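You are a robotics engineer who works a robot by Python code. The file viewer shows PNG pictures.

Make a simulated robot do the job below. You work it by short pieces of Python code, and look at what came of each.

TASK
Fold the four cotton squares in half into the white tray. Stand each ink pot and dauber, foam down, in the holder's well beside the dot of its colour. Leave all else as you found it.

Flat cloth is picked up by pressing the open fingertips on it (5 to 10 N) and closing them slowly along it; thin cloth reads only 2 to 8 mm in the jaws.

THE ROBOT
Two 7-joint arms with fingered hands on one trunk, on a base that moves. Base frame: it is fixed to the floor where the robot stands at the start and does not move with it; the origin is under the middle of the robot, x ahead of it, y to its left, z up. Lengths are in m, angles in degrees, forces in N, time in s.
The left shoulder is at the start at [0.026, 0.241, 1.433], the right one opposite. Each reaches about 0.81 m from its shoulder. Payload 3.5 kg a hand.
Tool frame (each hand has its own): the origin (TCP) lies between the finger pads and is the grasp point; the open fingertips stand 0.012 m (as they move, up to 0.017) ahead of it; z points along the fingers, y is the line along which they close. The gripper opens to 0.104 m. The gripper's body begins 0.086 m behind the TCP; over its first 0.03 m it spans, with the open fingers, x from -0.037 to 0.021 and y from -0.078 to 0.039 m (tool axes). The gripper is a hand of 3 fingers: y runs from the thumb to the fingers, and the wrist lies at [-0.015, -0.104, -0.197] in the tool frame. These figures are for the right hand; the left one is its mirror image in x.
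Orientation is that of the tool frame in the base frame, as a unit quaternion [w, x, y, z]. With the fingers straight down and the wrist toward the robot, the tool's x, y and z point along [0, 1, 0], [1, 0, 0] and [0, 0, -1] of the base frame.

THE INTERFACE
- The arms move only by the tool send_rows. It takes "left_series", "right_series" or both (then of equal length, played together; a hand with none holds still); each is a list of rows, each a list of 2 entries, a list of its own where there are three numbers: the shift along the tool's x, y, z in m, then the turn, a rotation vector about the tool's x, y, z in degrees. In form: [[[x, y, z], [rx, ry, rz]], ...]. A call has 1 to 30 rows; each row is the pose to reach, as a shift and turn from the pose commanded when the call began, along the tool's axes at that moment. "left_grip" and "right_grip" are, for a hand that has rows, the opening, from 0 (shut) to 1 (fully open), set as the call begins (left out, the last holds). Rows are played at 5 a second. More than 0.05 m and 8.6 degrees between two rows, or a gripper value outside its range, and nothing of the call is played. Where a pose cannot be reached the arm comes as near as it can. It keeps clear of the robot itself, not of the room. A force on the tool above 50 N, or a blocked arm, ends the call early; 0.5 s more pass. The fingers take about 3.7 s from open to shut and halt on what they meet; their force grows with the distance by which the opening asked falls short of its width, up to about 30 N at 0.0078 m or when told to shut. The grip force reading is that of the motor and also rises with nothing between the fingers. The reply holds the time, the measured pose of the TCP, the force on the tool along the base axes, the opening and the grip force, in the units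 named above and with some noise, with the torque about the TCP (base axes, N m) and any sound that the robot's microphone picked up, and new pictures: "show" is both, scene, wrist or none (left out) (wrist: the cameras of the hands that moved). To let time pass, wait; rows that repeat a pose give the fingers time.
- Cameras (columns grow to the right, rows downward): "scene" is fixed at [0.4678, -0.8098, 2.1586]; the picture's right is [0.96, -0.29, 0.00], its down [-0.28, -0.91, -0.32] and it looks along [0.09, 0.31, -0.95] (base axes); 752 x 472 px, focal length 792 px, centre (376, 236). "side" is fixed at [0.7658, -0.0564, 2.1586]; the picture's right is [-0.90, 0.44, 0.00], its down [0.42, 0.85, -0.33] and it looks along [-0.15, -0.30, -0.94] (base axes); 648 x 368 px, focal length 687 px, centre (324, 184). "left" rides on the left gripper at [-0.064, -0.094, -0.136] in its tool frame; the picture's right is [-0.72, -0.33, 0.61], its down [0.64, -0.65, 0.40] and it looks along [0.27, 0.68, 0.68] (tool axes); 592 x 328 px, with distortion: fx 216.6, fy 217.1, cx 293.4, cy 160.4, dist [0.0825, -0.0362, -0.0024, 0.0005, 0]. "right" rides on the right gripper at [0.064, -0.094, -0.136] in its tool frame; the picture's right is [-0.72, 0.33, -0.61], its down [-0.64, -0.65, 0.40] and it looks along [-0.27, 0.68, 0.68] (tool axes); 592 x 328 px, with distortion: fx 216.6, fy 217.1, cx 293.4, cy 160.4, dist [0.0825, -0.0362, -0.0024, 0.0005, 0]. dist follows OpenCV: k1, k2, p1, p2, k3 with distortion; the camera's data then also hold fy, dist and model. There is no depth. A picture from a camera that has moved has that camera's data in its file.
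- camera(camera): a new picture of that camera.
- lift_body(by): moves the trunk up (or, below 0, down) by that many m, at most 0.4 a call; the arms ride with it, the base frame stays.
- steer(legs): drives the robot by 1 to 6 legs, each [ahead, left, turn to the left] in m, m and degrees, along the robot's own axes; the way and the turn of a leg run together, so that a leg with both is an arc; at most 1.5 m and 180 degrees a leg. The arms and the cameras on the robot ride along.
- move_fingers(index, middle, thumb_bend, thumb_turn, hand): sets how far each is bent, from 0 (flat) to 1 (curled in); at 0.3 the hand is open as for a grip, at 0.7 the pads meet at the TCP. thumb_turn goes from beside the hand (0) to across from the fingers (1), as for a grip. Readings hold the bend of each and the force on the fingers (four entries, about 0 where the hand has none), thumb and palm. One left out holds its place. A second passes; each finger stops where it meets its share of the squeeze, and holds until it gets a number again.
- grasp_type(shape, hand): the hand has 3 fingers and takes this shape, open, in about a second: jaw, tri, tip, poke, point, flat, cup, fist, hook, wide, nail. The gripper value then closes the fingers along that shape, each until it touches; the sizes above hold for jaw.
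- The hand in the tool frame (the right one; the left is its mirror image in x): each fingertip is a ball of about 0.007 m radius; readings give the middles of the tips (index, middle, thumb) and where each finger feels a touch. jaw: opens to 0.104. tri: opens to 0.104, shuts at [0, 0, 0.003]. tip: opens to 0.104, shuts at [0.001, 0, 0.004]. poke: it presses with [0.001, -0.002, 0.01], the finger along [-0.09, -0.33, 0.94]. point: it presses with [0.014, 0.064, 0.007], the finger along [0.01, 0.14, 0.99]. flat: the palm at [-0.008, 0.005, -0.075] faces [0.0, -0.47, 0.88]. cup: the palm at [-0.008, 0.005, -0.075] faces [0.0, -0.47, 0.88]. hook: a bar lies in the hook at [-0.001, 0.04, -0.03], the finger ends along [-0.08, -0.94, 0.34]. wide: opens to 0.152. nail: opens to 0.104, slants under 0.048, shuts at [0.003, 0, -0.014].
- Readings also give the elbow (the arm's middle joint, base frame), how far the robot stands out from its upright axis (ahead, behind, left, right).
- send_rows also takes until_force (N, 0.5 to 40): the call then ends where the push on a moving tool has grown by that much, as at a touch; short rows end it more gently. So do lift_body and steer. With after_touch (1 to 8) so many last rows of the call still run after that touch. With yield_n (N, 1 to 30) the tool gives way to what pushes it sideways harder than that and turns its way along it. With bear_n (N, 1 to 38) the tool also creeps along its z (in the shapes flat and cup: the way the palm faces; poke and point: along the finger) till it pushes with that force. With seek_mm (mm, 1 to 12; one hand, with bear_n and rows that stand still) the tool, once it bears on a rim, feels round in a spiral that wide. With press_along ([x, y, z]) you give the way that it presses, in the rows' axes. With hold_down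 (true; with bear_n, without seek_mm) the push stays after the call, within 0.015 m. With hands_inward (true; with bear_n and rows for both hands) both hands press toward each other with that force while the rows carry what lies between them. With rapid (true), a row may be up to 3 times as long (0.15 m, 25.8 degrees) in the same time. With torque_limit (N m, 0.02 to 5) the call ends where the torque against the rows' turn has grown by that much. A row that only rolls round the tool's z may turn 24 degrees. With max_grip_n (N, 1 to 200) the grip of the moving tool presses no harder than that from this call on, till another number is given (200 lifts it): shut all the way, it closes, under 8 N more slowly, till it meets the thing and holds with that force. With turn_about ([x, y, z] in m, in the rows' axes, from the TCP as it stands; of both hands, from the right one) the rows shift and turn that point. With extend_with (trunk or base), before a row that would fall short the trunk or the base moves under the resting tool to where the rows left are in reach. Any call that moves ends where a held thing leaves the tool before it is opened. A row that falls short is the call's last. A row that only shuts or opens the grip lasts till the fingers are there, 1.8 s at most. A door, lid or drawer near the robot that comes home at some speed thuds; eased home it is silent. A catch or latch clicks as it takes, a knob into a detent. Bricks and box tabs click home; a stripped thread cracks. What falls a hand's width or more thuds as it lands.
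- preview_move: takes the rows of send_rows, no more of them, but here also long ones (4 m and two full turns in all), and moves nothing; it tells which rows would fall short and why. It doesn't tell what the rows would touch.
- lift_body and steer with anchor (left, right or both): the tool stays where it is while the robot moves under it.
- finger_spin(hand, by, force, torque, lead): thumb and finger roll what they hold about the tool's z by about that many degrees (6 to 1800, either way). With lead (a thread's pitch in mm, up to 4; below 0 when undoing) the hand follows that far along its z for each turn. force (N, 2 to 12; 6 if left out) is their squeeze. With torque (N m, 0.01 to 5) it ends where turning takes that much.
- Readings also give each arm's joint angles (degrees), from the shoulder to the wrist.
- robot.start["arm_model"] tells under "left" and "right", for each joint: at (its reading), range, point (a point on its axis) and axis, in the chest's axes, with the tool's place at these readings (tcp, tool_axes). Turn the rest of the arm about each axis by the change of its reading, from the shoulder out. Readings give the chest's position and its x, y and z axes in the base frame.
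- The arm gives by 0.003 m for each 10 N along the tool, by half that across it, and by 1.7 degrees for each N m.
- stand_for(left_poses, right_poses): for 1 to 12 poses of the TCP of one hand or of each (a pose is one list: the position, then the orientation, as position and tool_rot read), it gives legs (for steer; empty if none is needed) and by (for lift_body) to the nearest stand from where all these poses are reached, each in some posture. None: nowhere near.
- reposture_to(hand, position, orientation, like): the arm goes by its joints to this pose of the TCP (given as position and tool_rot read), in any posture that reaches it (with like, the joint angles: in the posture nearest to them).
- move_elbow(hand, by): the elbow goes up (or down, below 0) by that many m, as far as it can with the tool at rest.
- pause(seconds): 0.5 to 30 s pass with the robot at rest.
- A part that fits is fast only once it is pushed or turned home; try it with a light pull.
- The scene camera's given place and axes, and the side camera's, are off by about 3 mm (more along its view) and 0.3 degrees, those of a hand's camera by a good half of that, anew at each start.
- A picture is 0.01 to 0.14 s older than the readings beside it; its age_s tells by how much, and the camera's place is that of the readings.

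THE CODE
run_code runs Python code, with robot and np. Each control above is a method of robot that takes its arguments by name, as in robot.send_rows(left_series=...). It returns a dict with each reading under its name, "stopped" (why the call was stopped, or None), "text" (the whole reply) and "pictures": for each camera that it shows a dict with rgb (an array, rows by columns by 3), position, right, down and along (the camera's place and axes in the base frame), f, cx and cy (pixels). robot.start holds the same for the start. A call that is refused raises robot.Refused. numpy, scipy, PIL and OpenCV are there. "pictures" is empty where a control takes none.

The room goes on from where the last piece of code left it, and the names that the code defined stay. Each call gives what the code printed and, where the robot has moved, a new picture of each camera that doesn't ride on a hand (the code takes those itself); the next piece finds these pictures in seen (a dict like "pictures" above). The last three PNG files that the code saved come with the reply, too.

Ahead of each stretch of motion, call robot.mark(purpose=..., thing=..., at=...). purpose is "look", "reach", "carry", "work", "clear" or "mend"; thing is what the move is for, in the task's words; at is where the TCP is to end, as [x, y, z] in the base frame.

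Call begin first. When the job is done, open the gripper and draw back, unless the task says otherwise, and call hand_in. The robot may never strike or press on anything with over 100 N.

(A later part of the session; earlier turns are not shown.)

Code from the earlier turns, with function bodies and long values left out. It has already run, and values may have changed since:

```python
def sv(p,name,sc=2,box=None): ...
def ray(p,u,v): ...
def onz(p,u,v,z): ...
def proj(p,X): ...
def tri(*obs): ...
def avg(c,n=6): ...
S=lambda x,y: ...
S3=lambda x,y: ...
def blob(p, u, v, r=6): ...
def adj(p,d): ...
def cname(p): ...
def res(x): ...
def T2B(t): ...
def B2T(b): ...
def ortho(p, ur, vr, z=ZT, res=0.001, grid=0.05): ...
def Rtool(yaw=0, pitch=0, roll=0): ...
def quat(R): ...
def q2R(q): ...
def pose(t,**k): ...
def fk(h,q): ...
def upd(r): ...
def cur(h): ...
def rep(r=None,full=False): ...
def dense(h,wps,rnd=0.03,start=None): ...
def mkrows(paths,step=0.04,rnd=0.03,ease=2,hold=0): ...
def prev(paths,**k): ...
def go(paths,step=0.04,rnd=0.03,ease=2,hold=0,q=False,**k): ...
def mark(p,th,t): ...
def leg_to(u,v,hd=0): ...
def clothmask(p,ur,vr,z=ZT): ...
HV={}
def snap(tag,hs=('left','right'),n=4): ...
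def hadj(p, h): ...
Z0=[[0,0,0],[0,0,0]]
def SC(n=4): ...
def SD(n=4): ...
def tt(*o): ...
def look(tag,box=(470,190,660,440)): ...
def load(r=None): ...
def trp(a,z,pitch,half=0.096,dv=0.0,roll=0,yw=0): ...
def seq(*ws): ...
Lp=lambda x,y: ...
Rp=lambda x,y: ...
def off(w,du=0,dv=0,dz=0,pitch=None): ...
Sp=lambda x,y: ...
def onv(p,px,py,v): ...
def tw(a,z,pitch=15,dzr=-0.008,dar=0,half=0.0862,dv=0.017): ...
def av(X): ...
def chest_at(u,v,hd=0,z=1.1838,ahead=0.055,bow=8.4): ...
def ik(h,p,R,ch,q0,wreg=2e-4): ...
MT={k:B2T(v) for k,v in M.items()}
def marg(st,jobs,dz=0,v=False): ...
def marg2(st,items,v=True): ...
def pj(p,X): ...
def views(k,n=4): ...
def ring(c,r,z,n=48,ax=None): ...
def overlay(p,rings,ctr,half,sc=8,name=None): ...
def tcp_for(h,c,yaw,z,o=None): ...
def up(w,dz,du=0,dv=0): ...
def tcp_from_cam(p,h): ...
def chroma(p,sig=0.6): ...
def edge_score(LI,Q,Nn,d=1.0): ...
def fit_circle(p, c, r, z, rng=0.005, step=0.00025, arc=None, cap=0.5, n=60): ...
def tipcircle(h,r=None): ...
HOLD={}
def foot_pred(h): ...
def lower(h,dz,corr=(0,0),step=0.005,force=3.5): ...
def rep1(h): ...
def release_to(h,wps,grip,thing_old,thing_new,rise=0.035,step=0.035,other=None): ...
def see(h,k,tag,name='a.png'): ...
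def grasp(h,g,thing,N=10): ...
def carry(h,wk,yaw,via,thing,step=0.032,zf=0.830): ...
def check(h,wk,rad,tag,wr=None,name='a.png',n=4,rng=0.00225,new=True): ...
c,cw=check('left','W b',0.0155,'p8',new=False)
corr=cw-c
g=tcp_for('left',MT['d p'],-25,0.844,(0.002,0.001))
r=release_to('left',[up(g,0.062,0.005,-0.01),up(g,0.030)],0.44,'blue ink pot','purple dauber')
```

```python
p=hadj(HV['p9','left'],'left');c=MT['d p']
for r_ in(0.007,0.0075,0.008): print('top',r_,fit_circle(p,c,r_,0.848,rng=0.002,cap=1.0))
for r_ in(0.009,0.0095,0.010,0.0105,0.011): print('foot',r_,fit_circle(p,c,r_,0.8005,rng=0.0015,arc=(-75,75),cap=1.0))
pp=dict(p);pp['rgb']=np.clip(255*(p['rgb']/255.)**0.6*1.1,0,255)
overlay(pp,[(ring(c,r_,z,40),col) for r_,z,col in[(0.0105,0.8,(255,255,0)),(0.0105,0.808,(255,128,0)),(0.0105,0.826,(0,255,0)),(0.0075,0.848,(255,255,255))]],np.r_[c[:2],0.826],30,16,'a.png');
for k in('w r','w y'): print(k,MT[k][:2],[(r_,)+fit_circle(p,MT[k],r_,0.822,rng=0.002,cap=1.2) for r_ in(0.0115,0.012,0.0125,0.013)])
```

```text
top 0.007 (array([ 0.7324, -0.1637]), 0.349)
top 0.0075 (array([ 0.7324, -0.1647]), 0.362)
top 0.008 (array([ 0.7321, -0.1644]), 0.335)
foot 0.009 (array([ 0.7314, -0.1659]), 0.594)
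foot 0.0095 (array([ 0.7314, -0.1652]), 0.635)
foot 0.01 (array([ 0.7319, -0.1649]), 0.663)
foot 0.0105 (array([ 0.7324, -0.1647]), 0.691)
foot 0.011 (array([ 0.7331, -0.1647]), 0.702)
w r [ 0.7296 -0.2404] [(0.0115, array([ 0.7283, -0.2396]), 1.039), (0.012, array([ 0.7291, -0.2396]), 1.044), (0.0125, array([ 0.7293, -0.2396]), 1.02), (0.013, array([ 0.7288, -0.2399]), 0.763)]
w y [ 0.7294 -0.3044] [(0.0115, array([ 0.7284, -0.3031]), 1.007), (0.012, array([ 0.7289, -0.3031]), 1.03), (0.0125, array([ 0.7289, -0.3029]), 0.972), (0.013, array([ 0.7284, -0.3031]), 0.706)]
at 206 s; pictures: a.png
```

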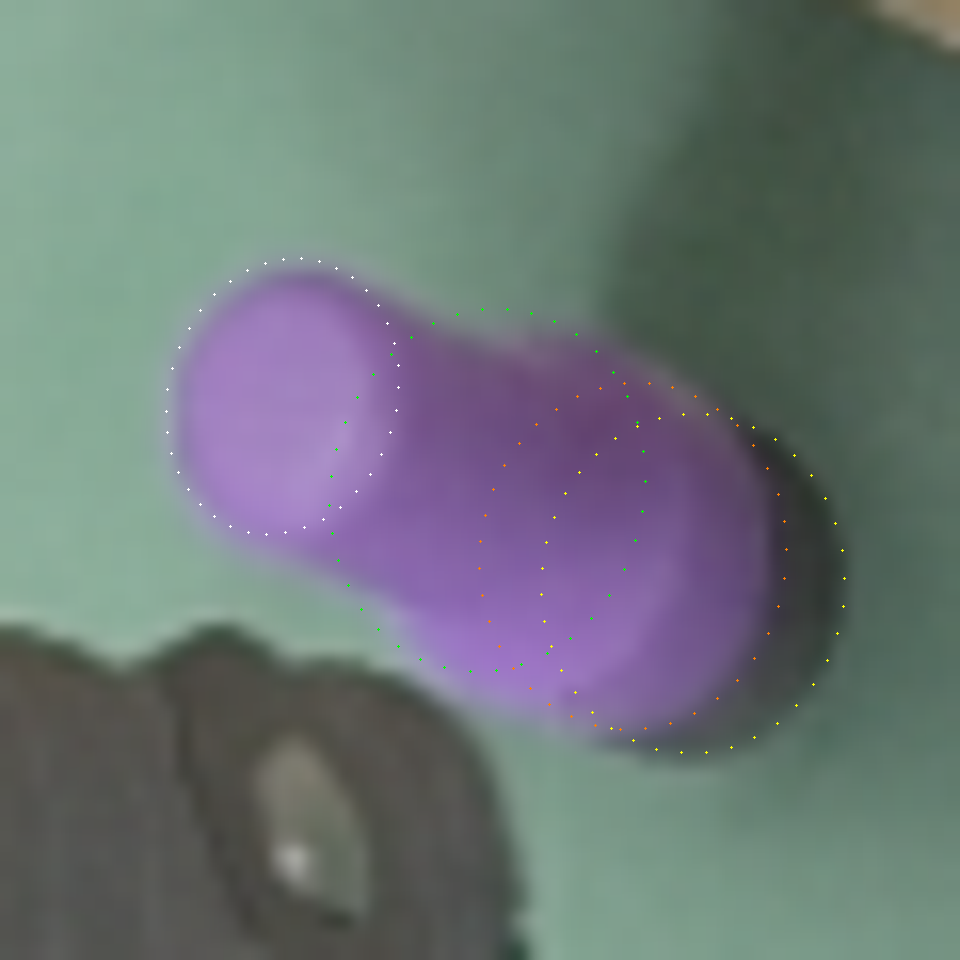

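```python
MT['d p'][:2]=[0.7325,-0.1647]
g=tcp_for('left',MT['d p'],-25,0.843,(0.002,0.0005))
def grasp(h,g,thing,N=10,pre=None):
    mark('reach',thing,g[0])
    r=go({h:[g]},step=0.008,ease=1,until_force=4,q=True,**({h+'_grip':pre} if pre else {}));rep1(h)
    if r['stopped']: return False
    r=upd(robot.send_rows(**{h+'_series':[Z0],h+'_grip':0.0},max_grip_n=N));rep1(h)
    o,rad=tipcircle(h);print('  tips',r[h+'_fingertips'],'touch',r[h+'_touch'],o,rad)
    HOLD[h]=dict(o=np.array(o),L=B2T(r[h+'_position'])[2]-0.800)
    ff=r[h+'_finger forces'];return min(ff[0],ff[1])>0.8 and ff[4]>2.5
ok=grasp('left',g,'purple dauber',N=9,pre=0.3)
snap('p10',('left',),3);p=hadj(HV['p10','left'],'left');c=MT['d p']
overlay(p,[(ring(c,r_,z,40),col) for r_,z,col in[(0.0105,0.8,(255,255,0)),(0.0075,0.848,(255,255,255))]],np.r_[c[:2],0.83],45,10,'a.png');print(ok)
```

```text
t 207.6 None left [ 0.7311 -0.1668  0.8433] ypr [-24.8  -0.1   0. ] F [0.2 0.5 0.5] gap 0.0312 ff [0.1, 0.0, 0.0, 0.1, 0.0, 0.1] q [ 60.  48. -67. 108.  42. -60.  38.] chest [ 0.2532 -0.3302  1.1844]
t 209.5 None left [ 0.7312 -0.1669  0.8432] ypr [-24.8   0.    0.1] F [0.  0.3 0.7] gap 0.0084 ff [3.8, 3.4, 0.0, 0.0, 5.9, 0.1] q [ 60.  48. -67. 108.  42. -60.  38.] chest [ 0.2531 -0.3303  1.1844]
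  tips [[-0.0063, 0.0079, 0.0044], [0.0111, 0.0106, 0.0045], [-0.0004, -0.0122, 0.0028]] touch [[-0.0016, 0.0053, 0.0037], [0.0097, 0.0068, 0.004], [0.0011, -0.0059, 0.0033]] [ 0.0038 -0.    ] 0.0059
True
at 210 s; pictures: scene, side, a.png
```

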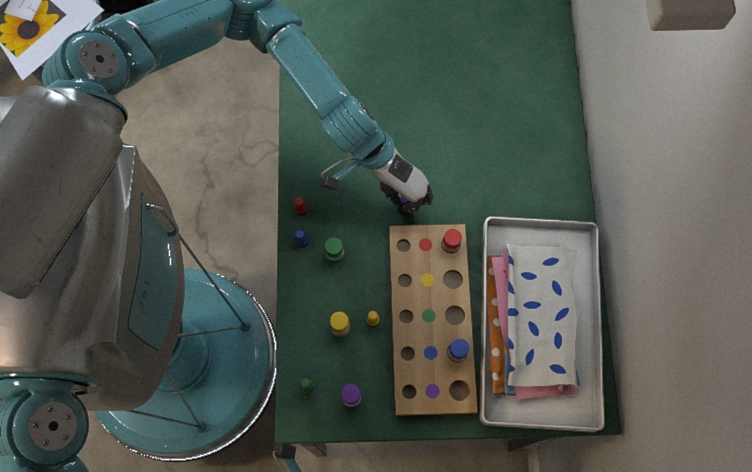

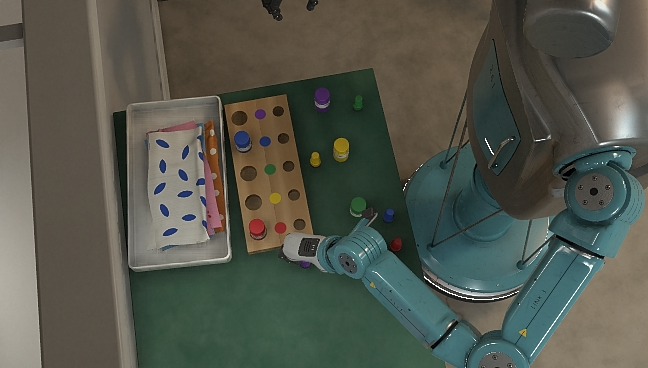

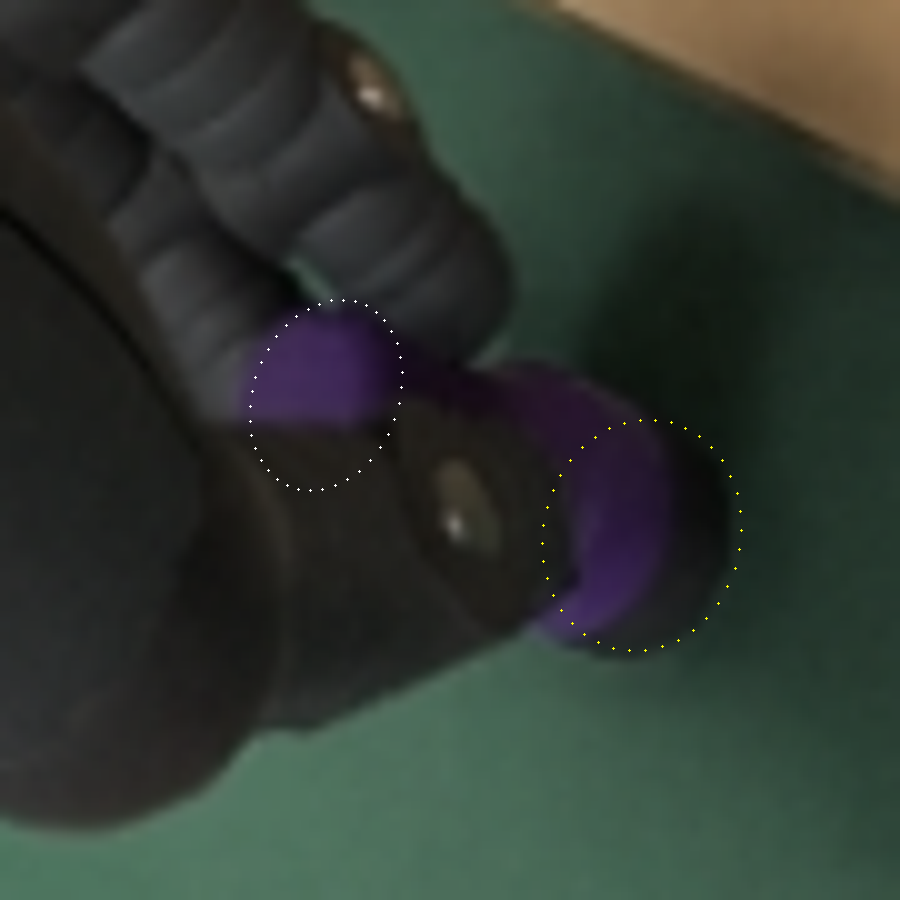

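```python
r=carry('left','w p',-40,[up(g,0.056)],'purple dauber',zf=0.829)
if r: c,cw=check('left','w p',0.0105,'p11',wr=0.012)
```

```text
t 213.0 None left [ 0.7268 -0.499   0.8736] ypr [-39.8   0.1  -0.3] F [0.3 0.8 0.7] gap 0.0084 ff [4.0, 4.4, 0.1, 0.1, 5.5, 0.0] q [ 78.  -6. -83.  69.  45. -60.  41.] chest [ 0.253  -0.3302  1.1849]
   (array([ 0.0039, -0.0004]), 0.0062)
foot pred [ 0.7291 -0.4963  0.8304] fit [ 0.7289 -0.4968] 0.546 | well [ 0.7289 -0.4965] fit [ 0.7284 -0.4958] 0.916 corr [-0.0005  0.001 ]
at 213 s; pictures: scene, side, a.png
```

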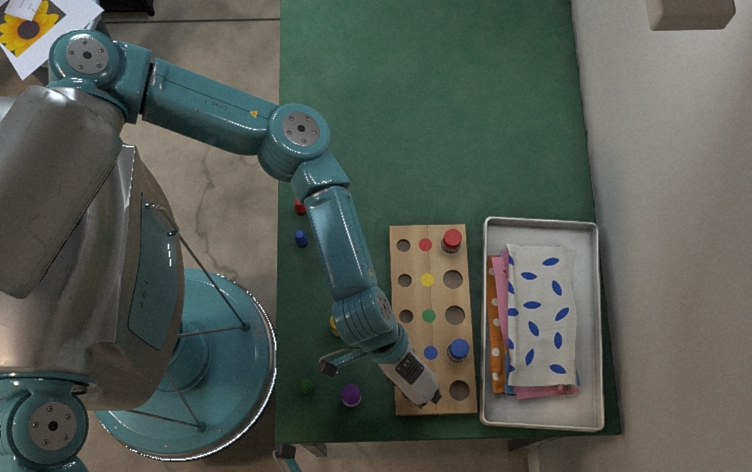

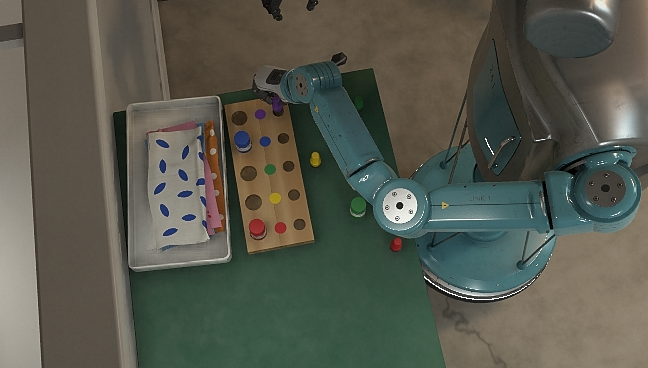

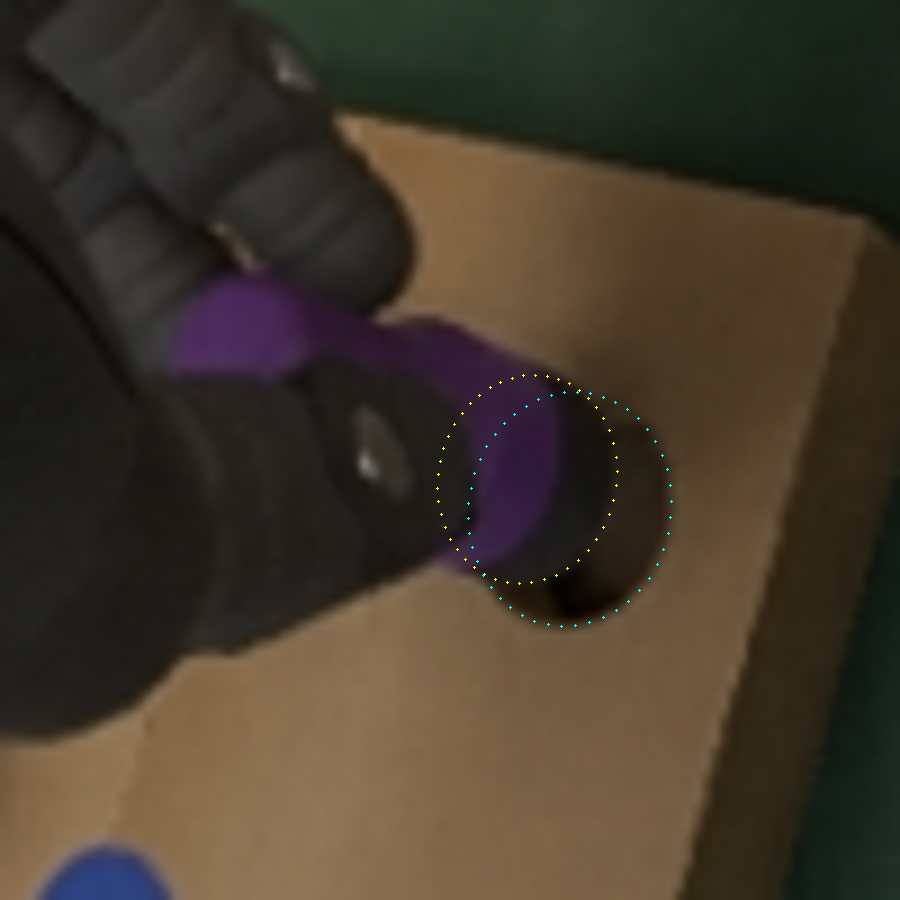

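```python
r=lower('left',0.029,corr=cw-c,force=3);print('foot',foot_pred('left'),tipcircle('left'))
snap('p12',('left',),2);p=hadj(HV['p12','left'],'left');overlay(p,[(ring(MT['w p'],0.012,0.822),(0,255,255))],np.r_[MT['w p'][:2],0.835],45,9,'a.png');
```

```text
t 215.0 stopped in row 6 (left hand): the force on the tool changed by as much as was asked; the commanded pose now lies on the row's line, as far along as the tool got left [ 0.7268 -0.4985  0.8486] ypr [-39.8   0.1  -0.3] F [0.  0.6 1.6] gap 0.0096 ff [5.6, 6.4, 0.1, 0.1, 7.8, 0.0] q [ 78.  -6. -88.  66.  45. -56.  43.] chest [ 0.253  -0.3302  1.1844]
   ["stopped in row 6 (left hand): the force on the tool changed by as much as was asked; the commanded pose now lies on the row's line, as far along as the tool got"]
foot [ 0.7292 -0.4958  0.8054] (array([ 0.0045, -0.0006]), 0.0065)
at 215 s; pictures: scene, side, a.png
```

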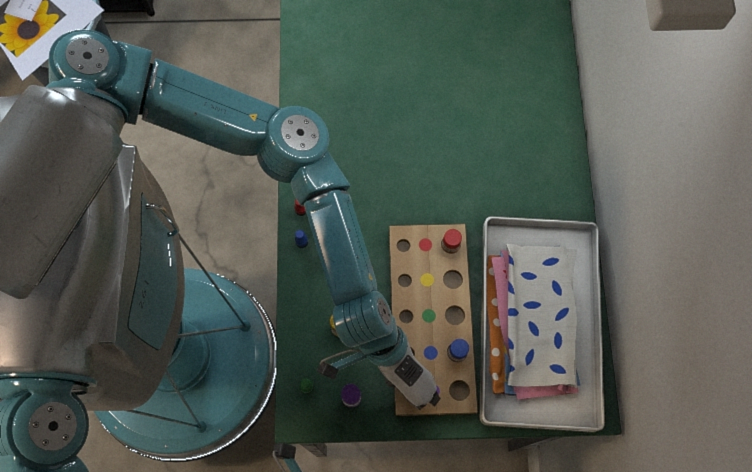

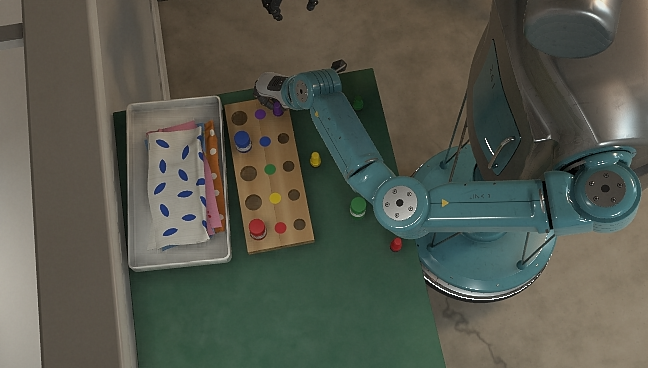

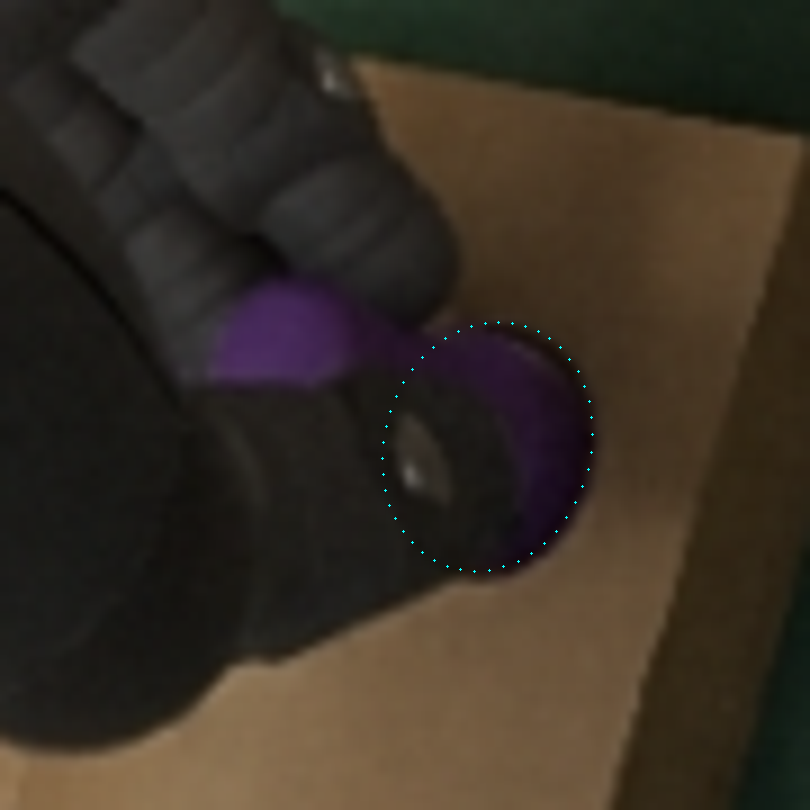

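```python
def release_to(h,wps,grip,thing,purpose='reach',rise=0.035,step=0.035):
    t,R=cur(h);t=B2T(t);P={h:[((t[0],t[1],t[2]+rise+0.015),R)]+wps}
    rows=mkrows(P,step=step,rnd=0.02,ease=2)
    for k in rows: rows[k]=[Z0]+rows[k]
    pr=robot.preview_move(**rows)
    if not pr['text'].startswith('every row is in reach'): print(pr['text']);return None
    mark(purpose,thing,wps[-1][0])
    r=upd(robot.send_rows(**rows,**{h+'_grip':grip}));rep1(h);return r
r=release_to('left',[((0.70,-0.33,0.925),Rtool(-30)),((0.65,-0.05,0.925),Rtool(-15))],0.33,'purple dauber','clear',step=0.042,rise=0.04)
if r:
    g=tcp_for('right',MT['pot p'],10,0.852,(-0.002,0.0005))
    mark('reach','purple ink pot',g[0])
    r=go({'right':[up(g,0.058,0,-0.01),up(g,0.030)]},step=0.035,rnd=0.02,q=True,right_grip=0.46);rep1('right')
    c1,c2=see('right','pot p','p13')
```

```text
t 219.6 None left [ 0.6506 -0.0495  0.926 ] ypr [-15.   -0.   -0.3] F [-0.3  0.2  0.3] gap 0.0348 ff [0.1, 0.0, 0.0, 0.1, 0.0, 0.0] q [ 74.  80. -77. 132.  53. -57.  48.] chest [ 0.2532 -0.3301  1.1842]
t 222.3 None right [ 0.6295 -0.4986  0.8819] ypr [10.   0.2  0. ] F [-0.2 -0.1  0.1] gap 0.048 ff [0.1, 0.1, 0.0, 0.0, 0.0, 0.1] q [ 54.  49. -64. 132.  30. -83.  61.] chest [ 0.2529 -0.3303  1.185 ]
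pot p [ 0.6323 -0.5007] top [ 0.6333 -0.5024] 0.386 foot [ 0.6328 -0.5034] 0.354
at 222 s; pictures: scene, side, a.png
```

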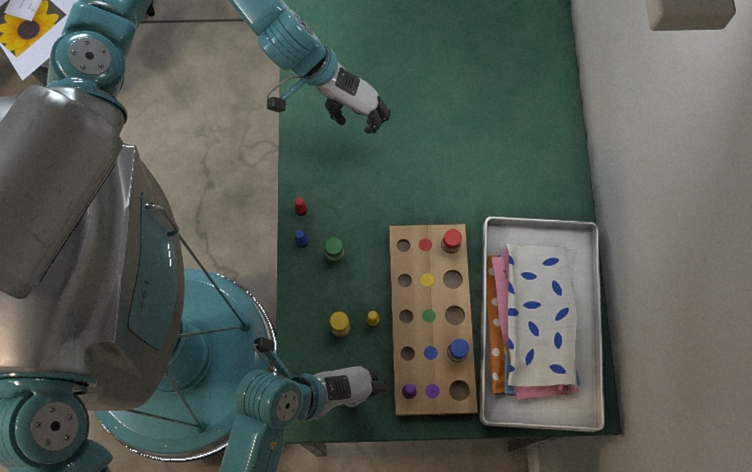

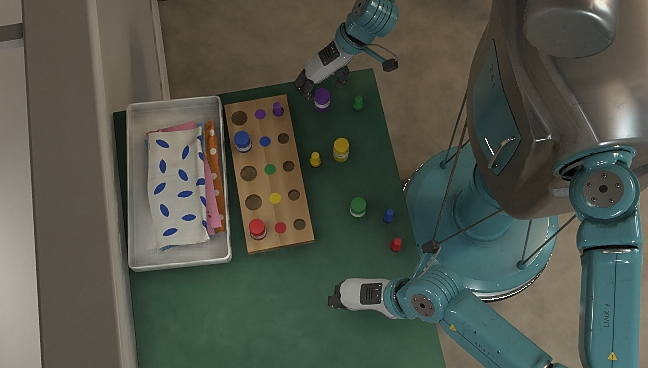

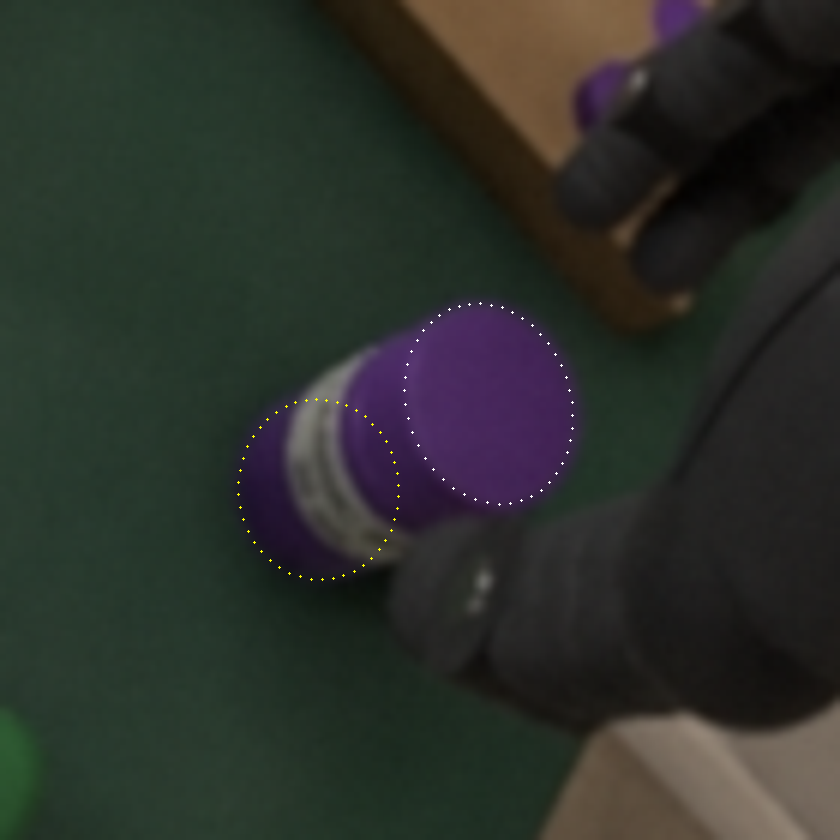

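```python
MT['pot p'][:2]=[0.6328,-0.5022]
g=tcp_for('right',MT['pot p'],10,0.852,(-0.002,0.0005))
if grasp('right',g,'purple ink pot'):
    w=tcp_for('right',MT['W p'],18,0.882,HOLD['right']['o'])
    r=carry('right','W p',18,[up(g,0.045),up(g,0.074,0.04),up(w,0.044,-0.035)],'purple ink pot',step=0.03)
    if r: c,cw=check('right','W p',0.0155,'p14')
```

```text
t 223.9 None right [ 0.6319 -0.5007  0.8526] ypr [10.   0.2  0. ] F [-0.3 -0.2  0.3] gap 0.048 ff [0.1, 0.1, 0.0, 0.0, 0.0, 0.1] q [ 51.  49. -66. 129.  26. -79.  61.] chest [ 0.2529 -0.3303  1.185 ]
t 225.7 None right [ 0.6321 -0.5009  0.8523] ypr [10.   0.2  0. ] F [-0.3 -0.2  0.9] gap 0.0232 ff [6.1, 2.2, 0.1, 0.1, 8.9, 0.0] q [ 51.  49. -66. 129.  26. -79.  61.] chest [ 0.253  -0.3303  1.185 ]
  tips [[0.006, 0.0165, 0.0042], [-0.0107, 0.0163, 0.0037], [0.0001, -0.0218, 0.0035]] touch [[0.0052, 0.0124, 0.004], [-0.0079, 0.0122, 0.0044], [0.0002, -0.0168, 0.0031]] [-0.0021 -0.0019] 0.0131
t 228.3 None right [ 0.8147 -0.4939  0.8811] ypr [18.1 -0.2 -0.2] F [-0.1  0.1  0. ] gap 0.0232 ff [6.5, 2.6, 0.0, 0.0, 9.5, 0.0] q [ 68.  31. -63.  84.  47. -64.  28.] chest [ 0.2532 -0.3303  1.1843]
   (array([-0.001 , -0.0015]), 0.0133)
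foot pred [ 0.8134 -0.4966  0.8288] fit [ 0.8124 -0.4971] 0.739 | well [ 0.813  -0.4967] fit [ 0.8135 -0.4977] 0.999 corr [ 0.001  -0.0006]
at 228 s; pictures: scene, side, a.png
```

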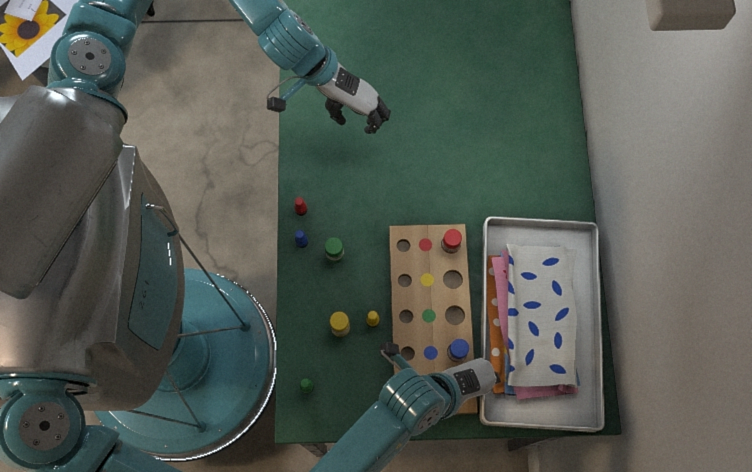

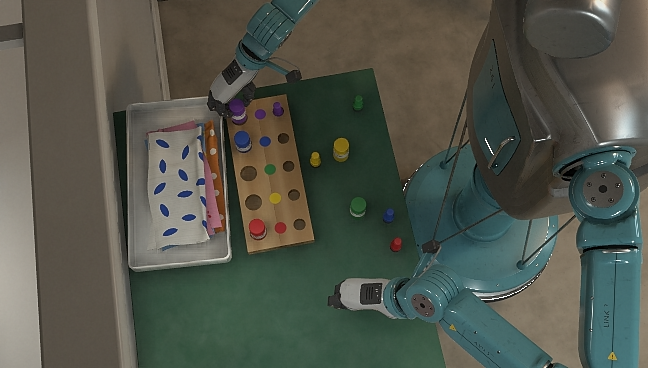

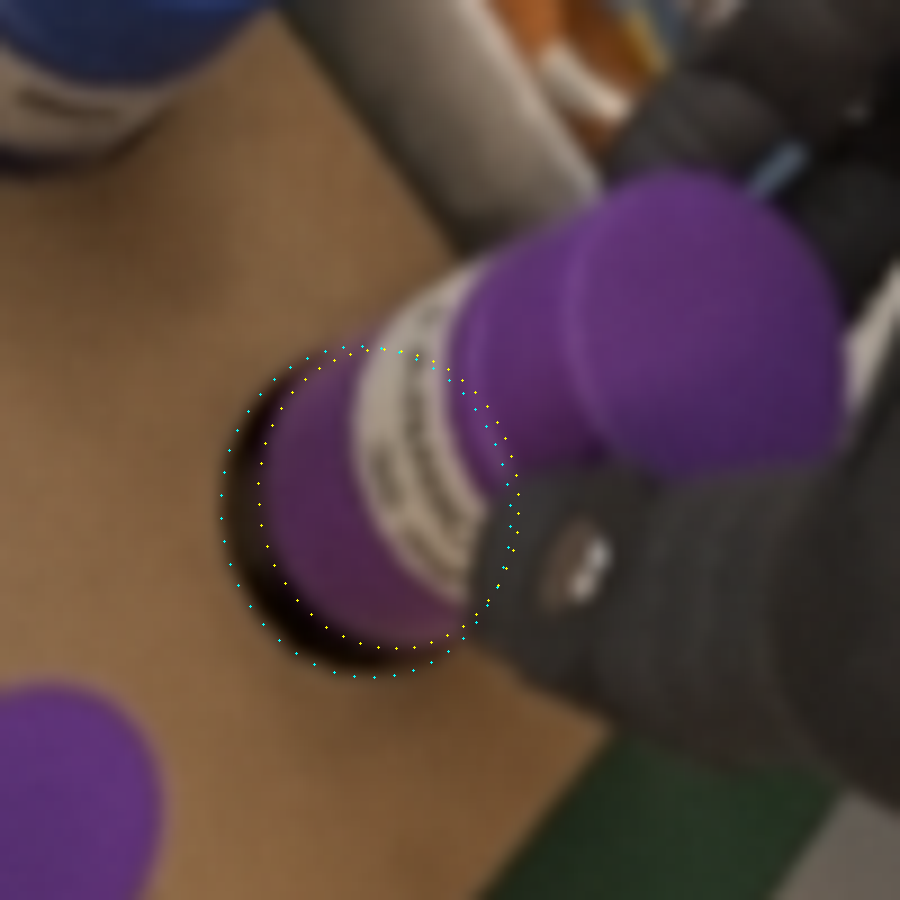

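```python
r=lower('right',0.028,corr=cw-c);f=foot_pred('right');print('foot',f)
if f[2]<0.808:
    g=tcp_for('right',MT['pot y'],48,0.852,(-0.002,-0.001))
    r=release_to('right',[up(g,0.058,0.01,-0.005),up(g,0.030)],0.46,'yellow ink pot')
    if r: c1,c2=see('right','pot y','p15')
```

```text
t 230.2 stopped in row 6 (right hand): the force on the tool changed by as much as was asked; the commanded pose now lies on the row's line, as far along as the tool got right [ 0.8158 -0.4939  0.8588] ypr [18.1 -0.2 -0.2] F [0.1 0.  1.1] gap 0.0232 ff [7.8, 3.0, 0.0, 0.1, 10.0, 0.0] q [ 66.  30. -63.  82.  45. -61.  28.] chest [ 0.253  -0.3303  1.1842]
   ["stopped in row 6 (right hand): the force on the tool changed by as much as was asked; the commanded pose now lies on the row's line, as far along as the tool got"]
foot [ 0.8146 -0.4966  0.8065]
t 234.1 None right [ 0.6136 -0.3785  0.882 ] ypr [48.   0.3  0.2] F [-0.4  0.4  0.5] gap 0.0464 ff [0.0, 0.0, 0.1, 0.0, 0.0, 0.0] q [ 60.  35. -69. 124.  44. -71.  30.] chest [ 0.2532 -0.3303  1.1843]
pot y [ 0.6153 -0.3804] top [ 0.6178 -0.3816] 0.463 foot [ 0.6171 -0.3834] 0.642
at 234 s; pictures: scene, side, a.png
```

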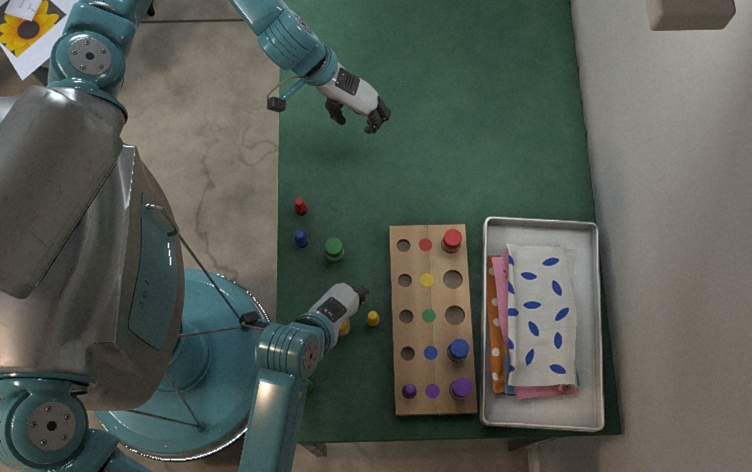

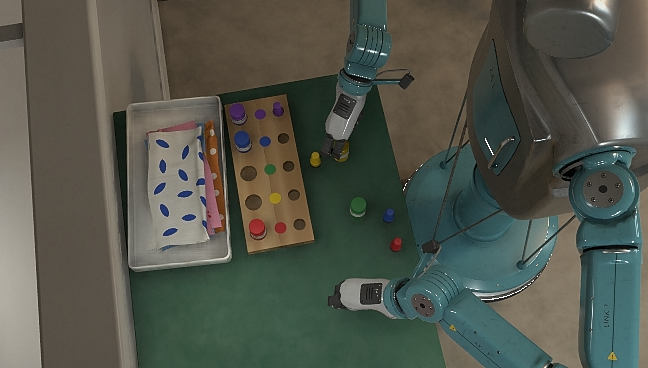

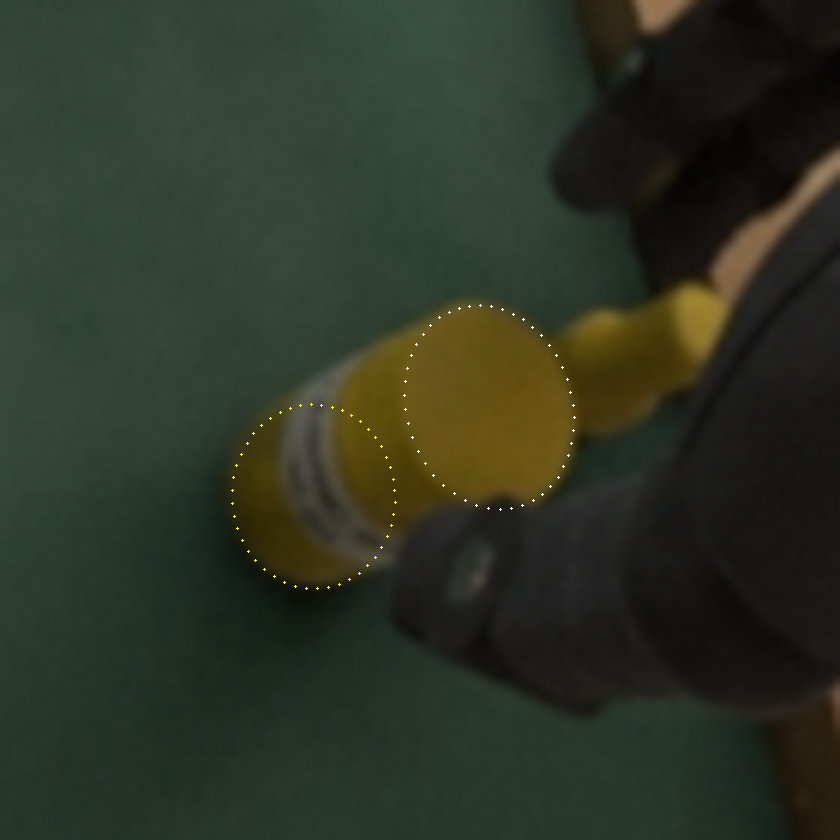

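```python
MT['pot y'][:2]=[0.6164,-0.3814]
g=tcp_for('right',MT['pot y'],48,0.852,(-0.002,-0.001))
if grasp('right',g,'yellow ink pot'):
    r=carry('right','W y',30,[up(g,0.045),up(g,0.068,0.04,0.025)],'yellow ink pot',step=0.03)
    if r: c,cw=check('right','W y',0.0155,'p16')
```

```text
t 235.8 None right [ 0.6156 -0.3798  0.8524] ypr [48.  -0.2 -0.1] F [-0.1  0.1  0. ] gap 0.0464 ff [0.0, 0.1, 0.0, 0.0, 0.0, 0.0] q [ 57.  35. -71. 121.  40. -68.  29.] chest [ 0.2532 -0.3303  1.1843]
t 237.8 None right [ 0.6154 -0.3798  0.8526] ypr [48.  -0.2 -0.1] F [-0.2  0.3  0.7] gap 0.0212 ff [6.7, 2.0, 0.0, 0.1, 8.7, 0.1] q [ 57.  35. -71. 121.  40. -68.  29.] chest [ 0.2532 -0.3302  1.1843]
  tips [[0.0066, 0.0164, 0.0053], [-0.0105, 0.0163, 0.0037], [-0.0009, -0.0222, 0.0023]] touch [[0.0052, 0.0127, 0.0054], [-0.0079, 0.0121, 0.0039], [-0.0004, -0.0176, 0.0032]] [-0.0018 -0.002 ] 0.0132
t 240.6 None right [ 0.815  -0.3026  0.8813] ypr [30.1 -0.4 -0. ] F [-0.5  0.2 -0.6] gap 0.02 ff [8.8, 2.2, 0.1, 0.0, 11.0, 0.0] q [ 73.   3. -66.  64.  43. -63.  25.] chest [ 0.2532 -0.3302  1.1846]
   (array([-0.0018, -0.0018]), 0.013)
foot pred [ 0.8139 -0.3054  0.8287] fit [ 0.8131 -0.3076] 0.66 | well [ 0.8133 -0.3049] fit [ 0.8138 -0.3056] 0.901 corr [0.0007 0.002 ]
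at 241 s; pictures: scene, side, a.png
```

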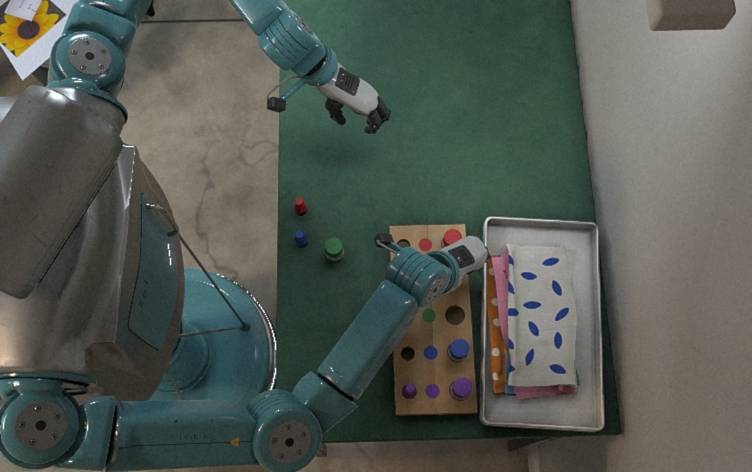

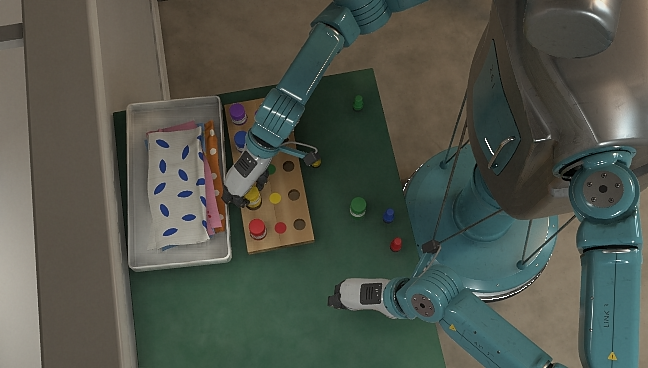

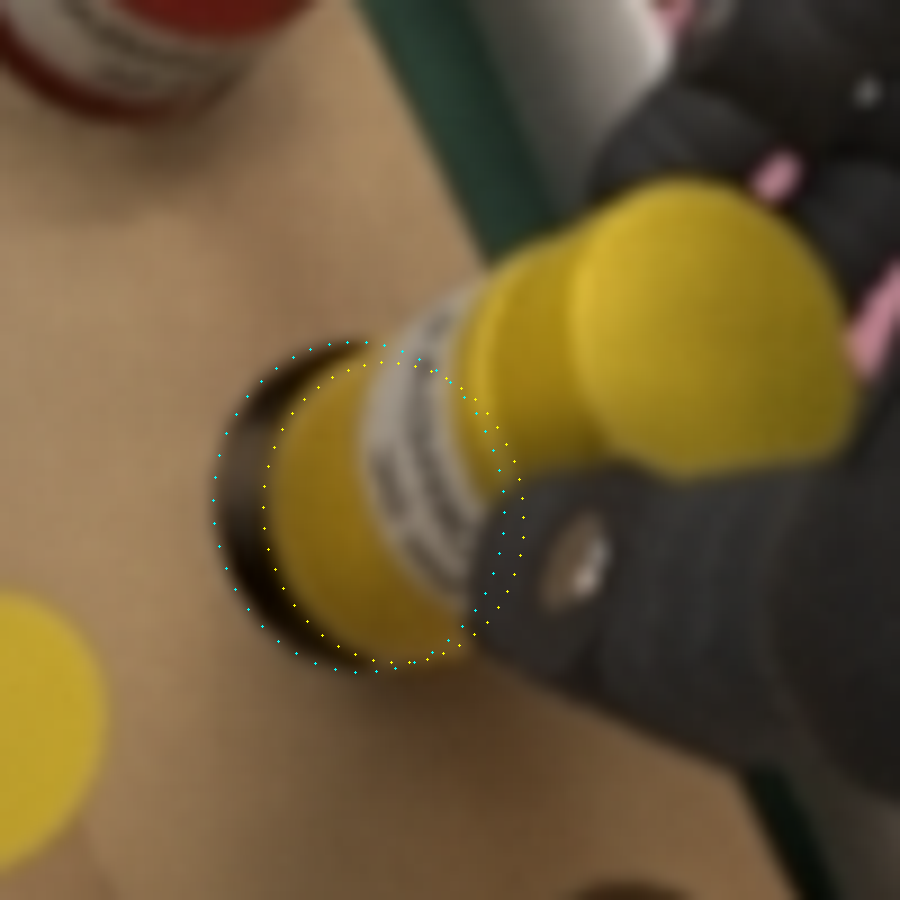

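```python
c,cw=check('right','W y',0.0155,'p16',new=False,rng=0.0035,name='b.png')
corr=cw-c
if np.abs(corr-[0.0007,0.002]).max()<0.001:
    r=lower('right',0.028,corr=corr);f=foot_pred('right');print('foot',f)
    if f[2]<0.808:
        g=tcp_for('right',MT['pot g'],42,0.852,(-0.002,-0.0015))
        r=release_to('right',[up(g,0.058,0.01,-0.005),up(g,0.030)],0.46,'green ink pot')
        if r: c1,c2=see('right','pot g','p17')
```

```text
foot pred [ 0.8139 -0.3054  0.8287] fit [ 0.8131 -0.3076] 0.66 | well [ 0.8133 -0.3049] fit [ 0.8138 -0.3056] 0.901 corr [0.0007 0.002 ]
t 242.5 stopped in row 6 (right hand): the force on the tool changed by as much as was asked; the commanded pose now lies on the row's line, as far along as the tool got right [ 0.8157 -0.2998  0.8593] ypr [30.1 -0.3  0. ] F [-0.3  0.3  0.5] gap 0.0204 ff [9.1, 2.5, 0.0, 0.1, 11.3, 0.1] q [ 72.   2. -69.  62.  43. -59.  25.] chest [ 0.2531 -0.3303  1.184 ]
   ["stopped in row 6 (right hand): the force on the tool changed by as much as was asked; the commanded pose now lies on the row's line, as far along as the tool got"]
foot [ 0.8146 -0.3025  0.8067]
t 246.1 None right [ 0.6069 -0.2451  0.882 ] ypr [41.8  0.1  0.1] F [ 0.4 -0.2  0.6] gap 0.0472 ff [0.0, 0.0, 0.1, 0.0, 0.0, 0.0] q [ 64.   9. -78. 110.  32. -81.  47.] chest [ 0.2532 -0.3302  1.1838]
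pot g [ 0.6079 -0.2479] top [ 0.6101 -0.2499] 0.293 foot [ 0.6086 -0.2504] 0.288
at 246 s; pictures: scene, side, b.png, a.png
```

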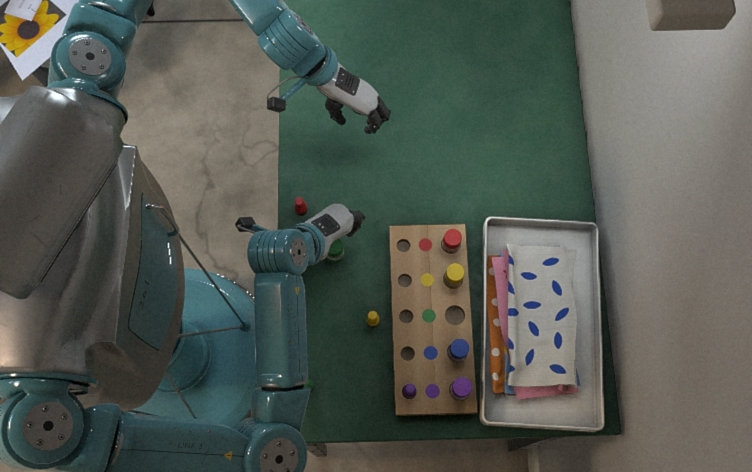

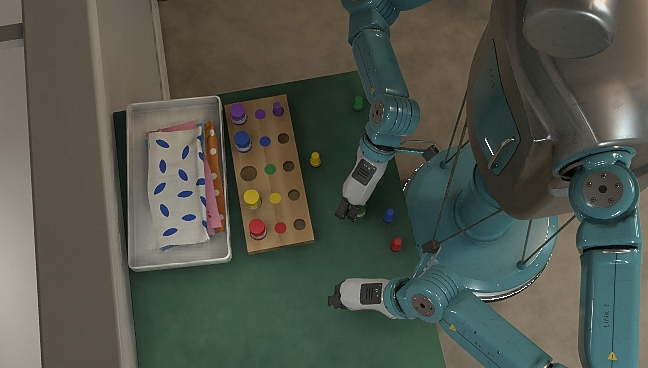

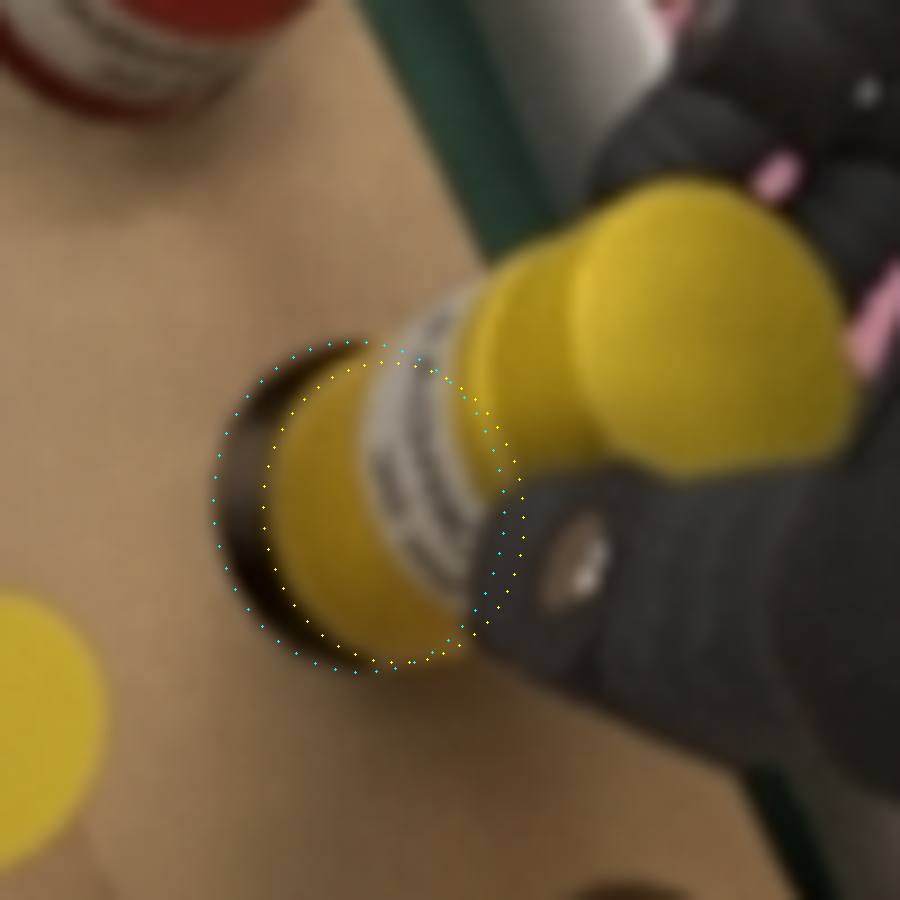

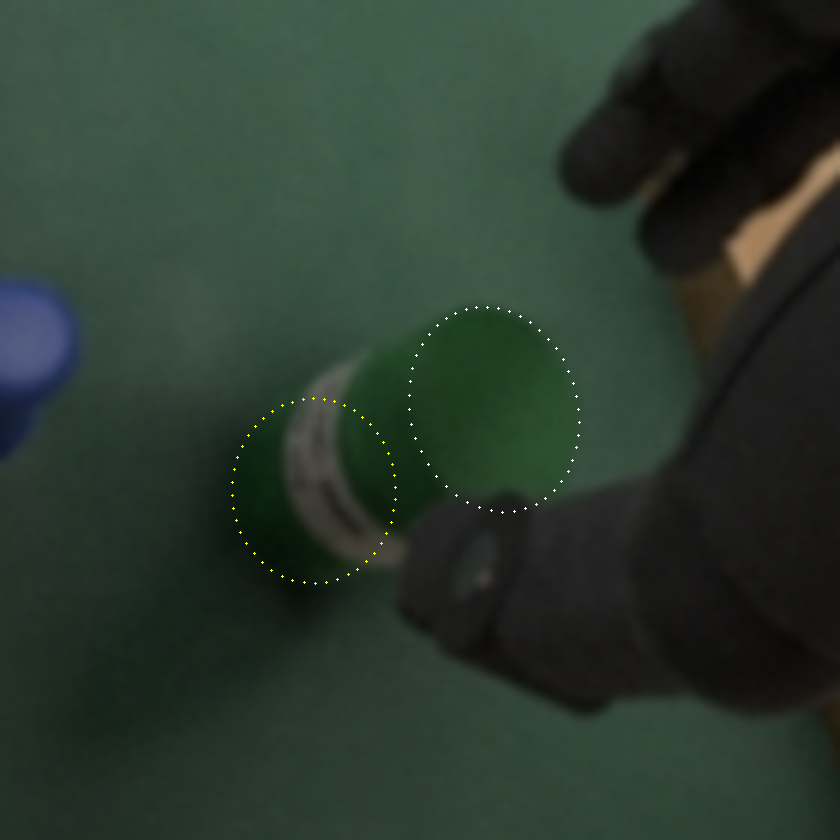

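```python
MT['pot g'][:2]=[0.6087,-0.2491]
g=tcp_for('right',MT['pot g'],42,0.852,(-0.002,-0.0015))
if grasp('right',g,'green ink pot'):
    w=tcp_for('right',MT['W g'],18,0.882,HOLD['right']['o'])
    r=carry('right','W g',18,[up(g,0.040),up(g,0.058,0.04,-0.028),up(w,0.034,-0.05,0.014)],'green ink pot',step=0.03)
    if r: c,cw=check('right','W g',0.0155,'p18',rng=0.003)
```

```text
t 247.7 None right [ 0.6096 -0.2466  0.8514] ypr [41.8 -0.1  0.1] F [-0.9  0.2 -0.1] gap 0.0472 ff [0.1, 0.0, 0.0, 0.0, 0.0, 0.0] q [ 61.  10. -79. 107.  29. -77.  46.] chest [ 0.2533 -0.3303  1.1838]
t 249.4 None right [ 0.6093 -0.2463  0.8518] ypr [41.8 -0.1  0.1] F [-0.9  0.1  0. ] gap 0.0236 ff [5.8, 2.5, 0.0, 0.1, 8.5, 0.1] q [ 61.  10. -79. 107.  29. -77.  46.] chest [ 0.2532 -0.3303  1.1839]
  tips [[0.0064, 0.0182, 0.0043], [-0.0121, 0.0176, 0.0044], [-0.0002, -0.0211, 0.0027]] touch [[0.0049, 0.0129, 0.0044], [-0.0091, 0.0133, 0.0045], [-0.0003, -0.0161, 0.0028]] [-0.0023 -0.0006] 0.0137
t 252.4 None right [ 0.8139 -0.3658  0.8823] ypr [18.4  0.3 -0.2] F [-0.1  0.4 -0.1] gap 0.0232 ff [6.0, 3.4, 0.0, 0.1, 9.3, 0.1] q [ 71.  13. -67.  77.  38. -68.  38.] chest [ 0.2534 -0.3303  1.1836]
   (array([-0.0035, -0.0014]), 0.013)
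foot pred [ 0.8144 -0.3682  0.8305] fit [ 0.8131 -0.3707] 0.575 | well [ 0.8135 -0.3687] fit [ 0.814  -0.3694] 0.95 corr [0.0008 0.0013]
at 252 s; pictures: scene, side, a.png
```

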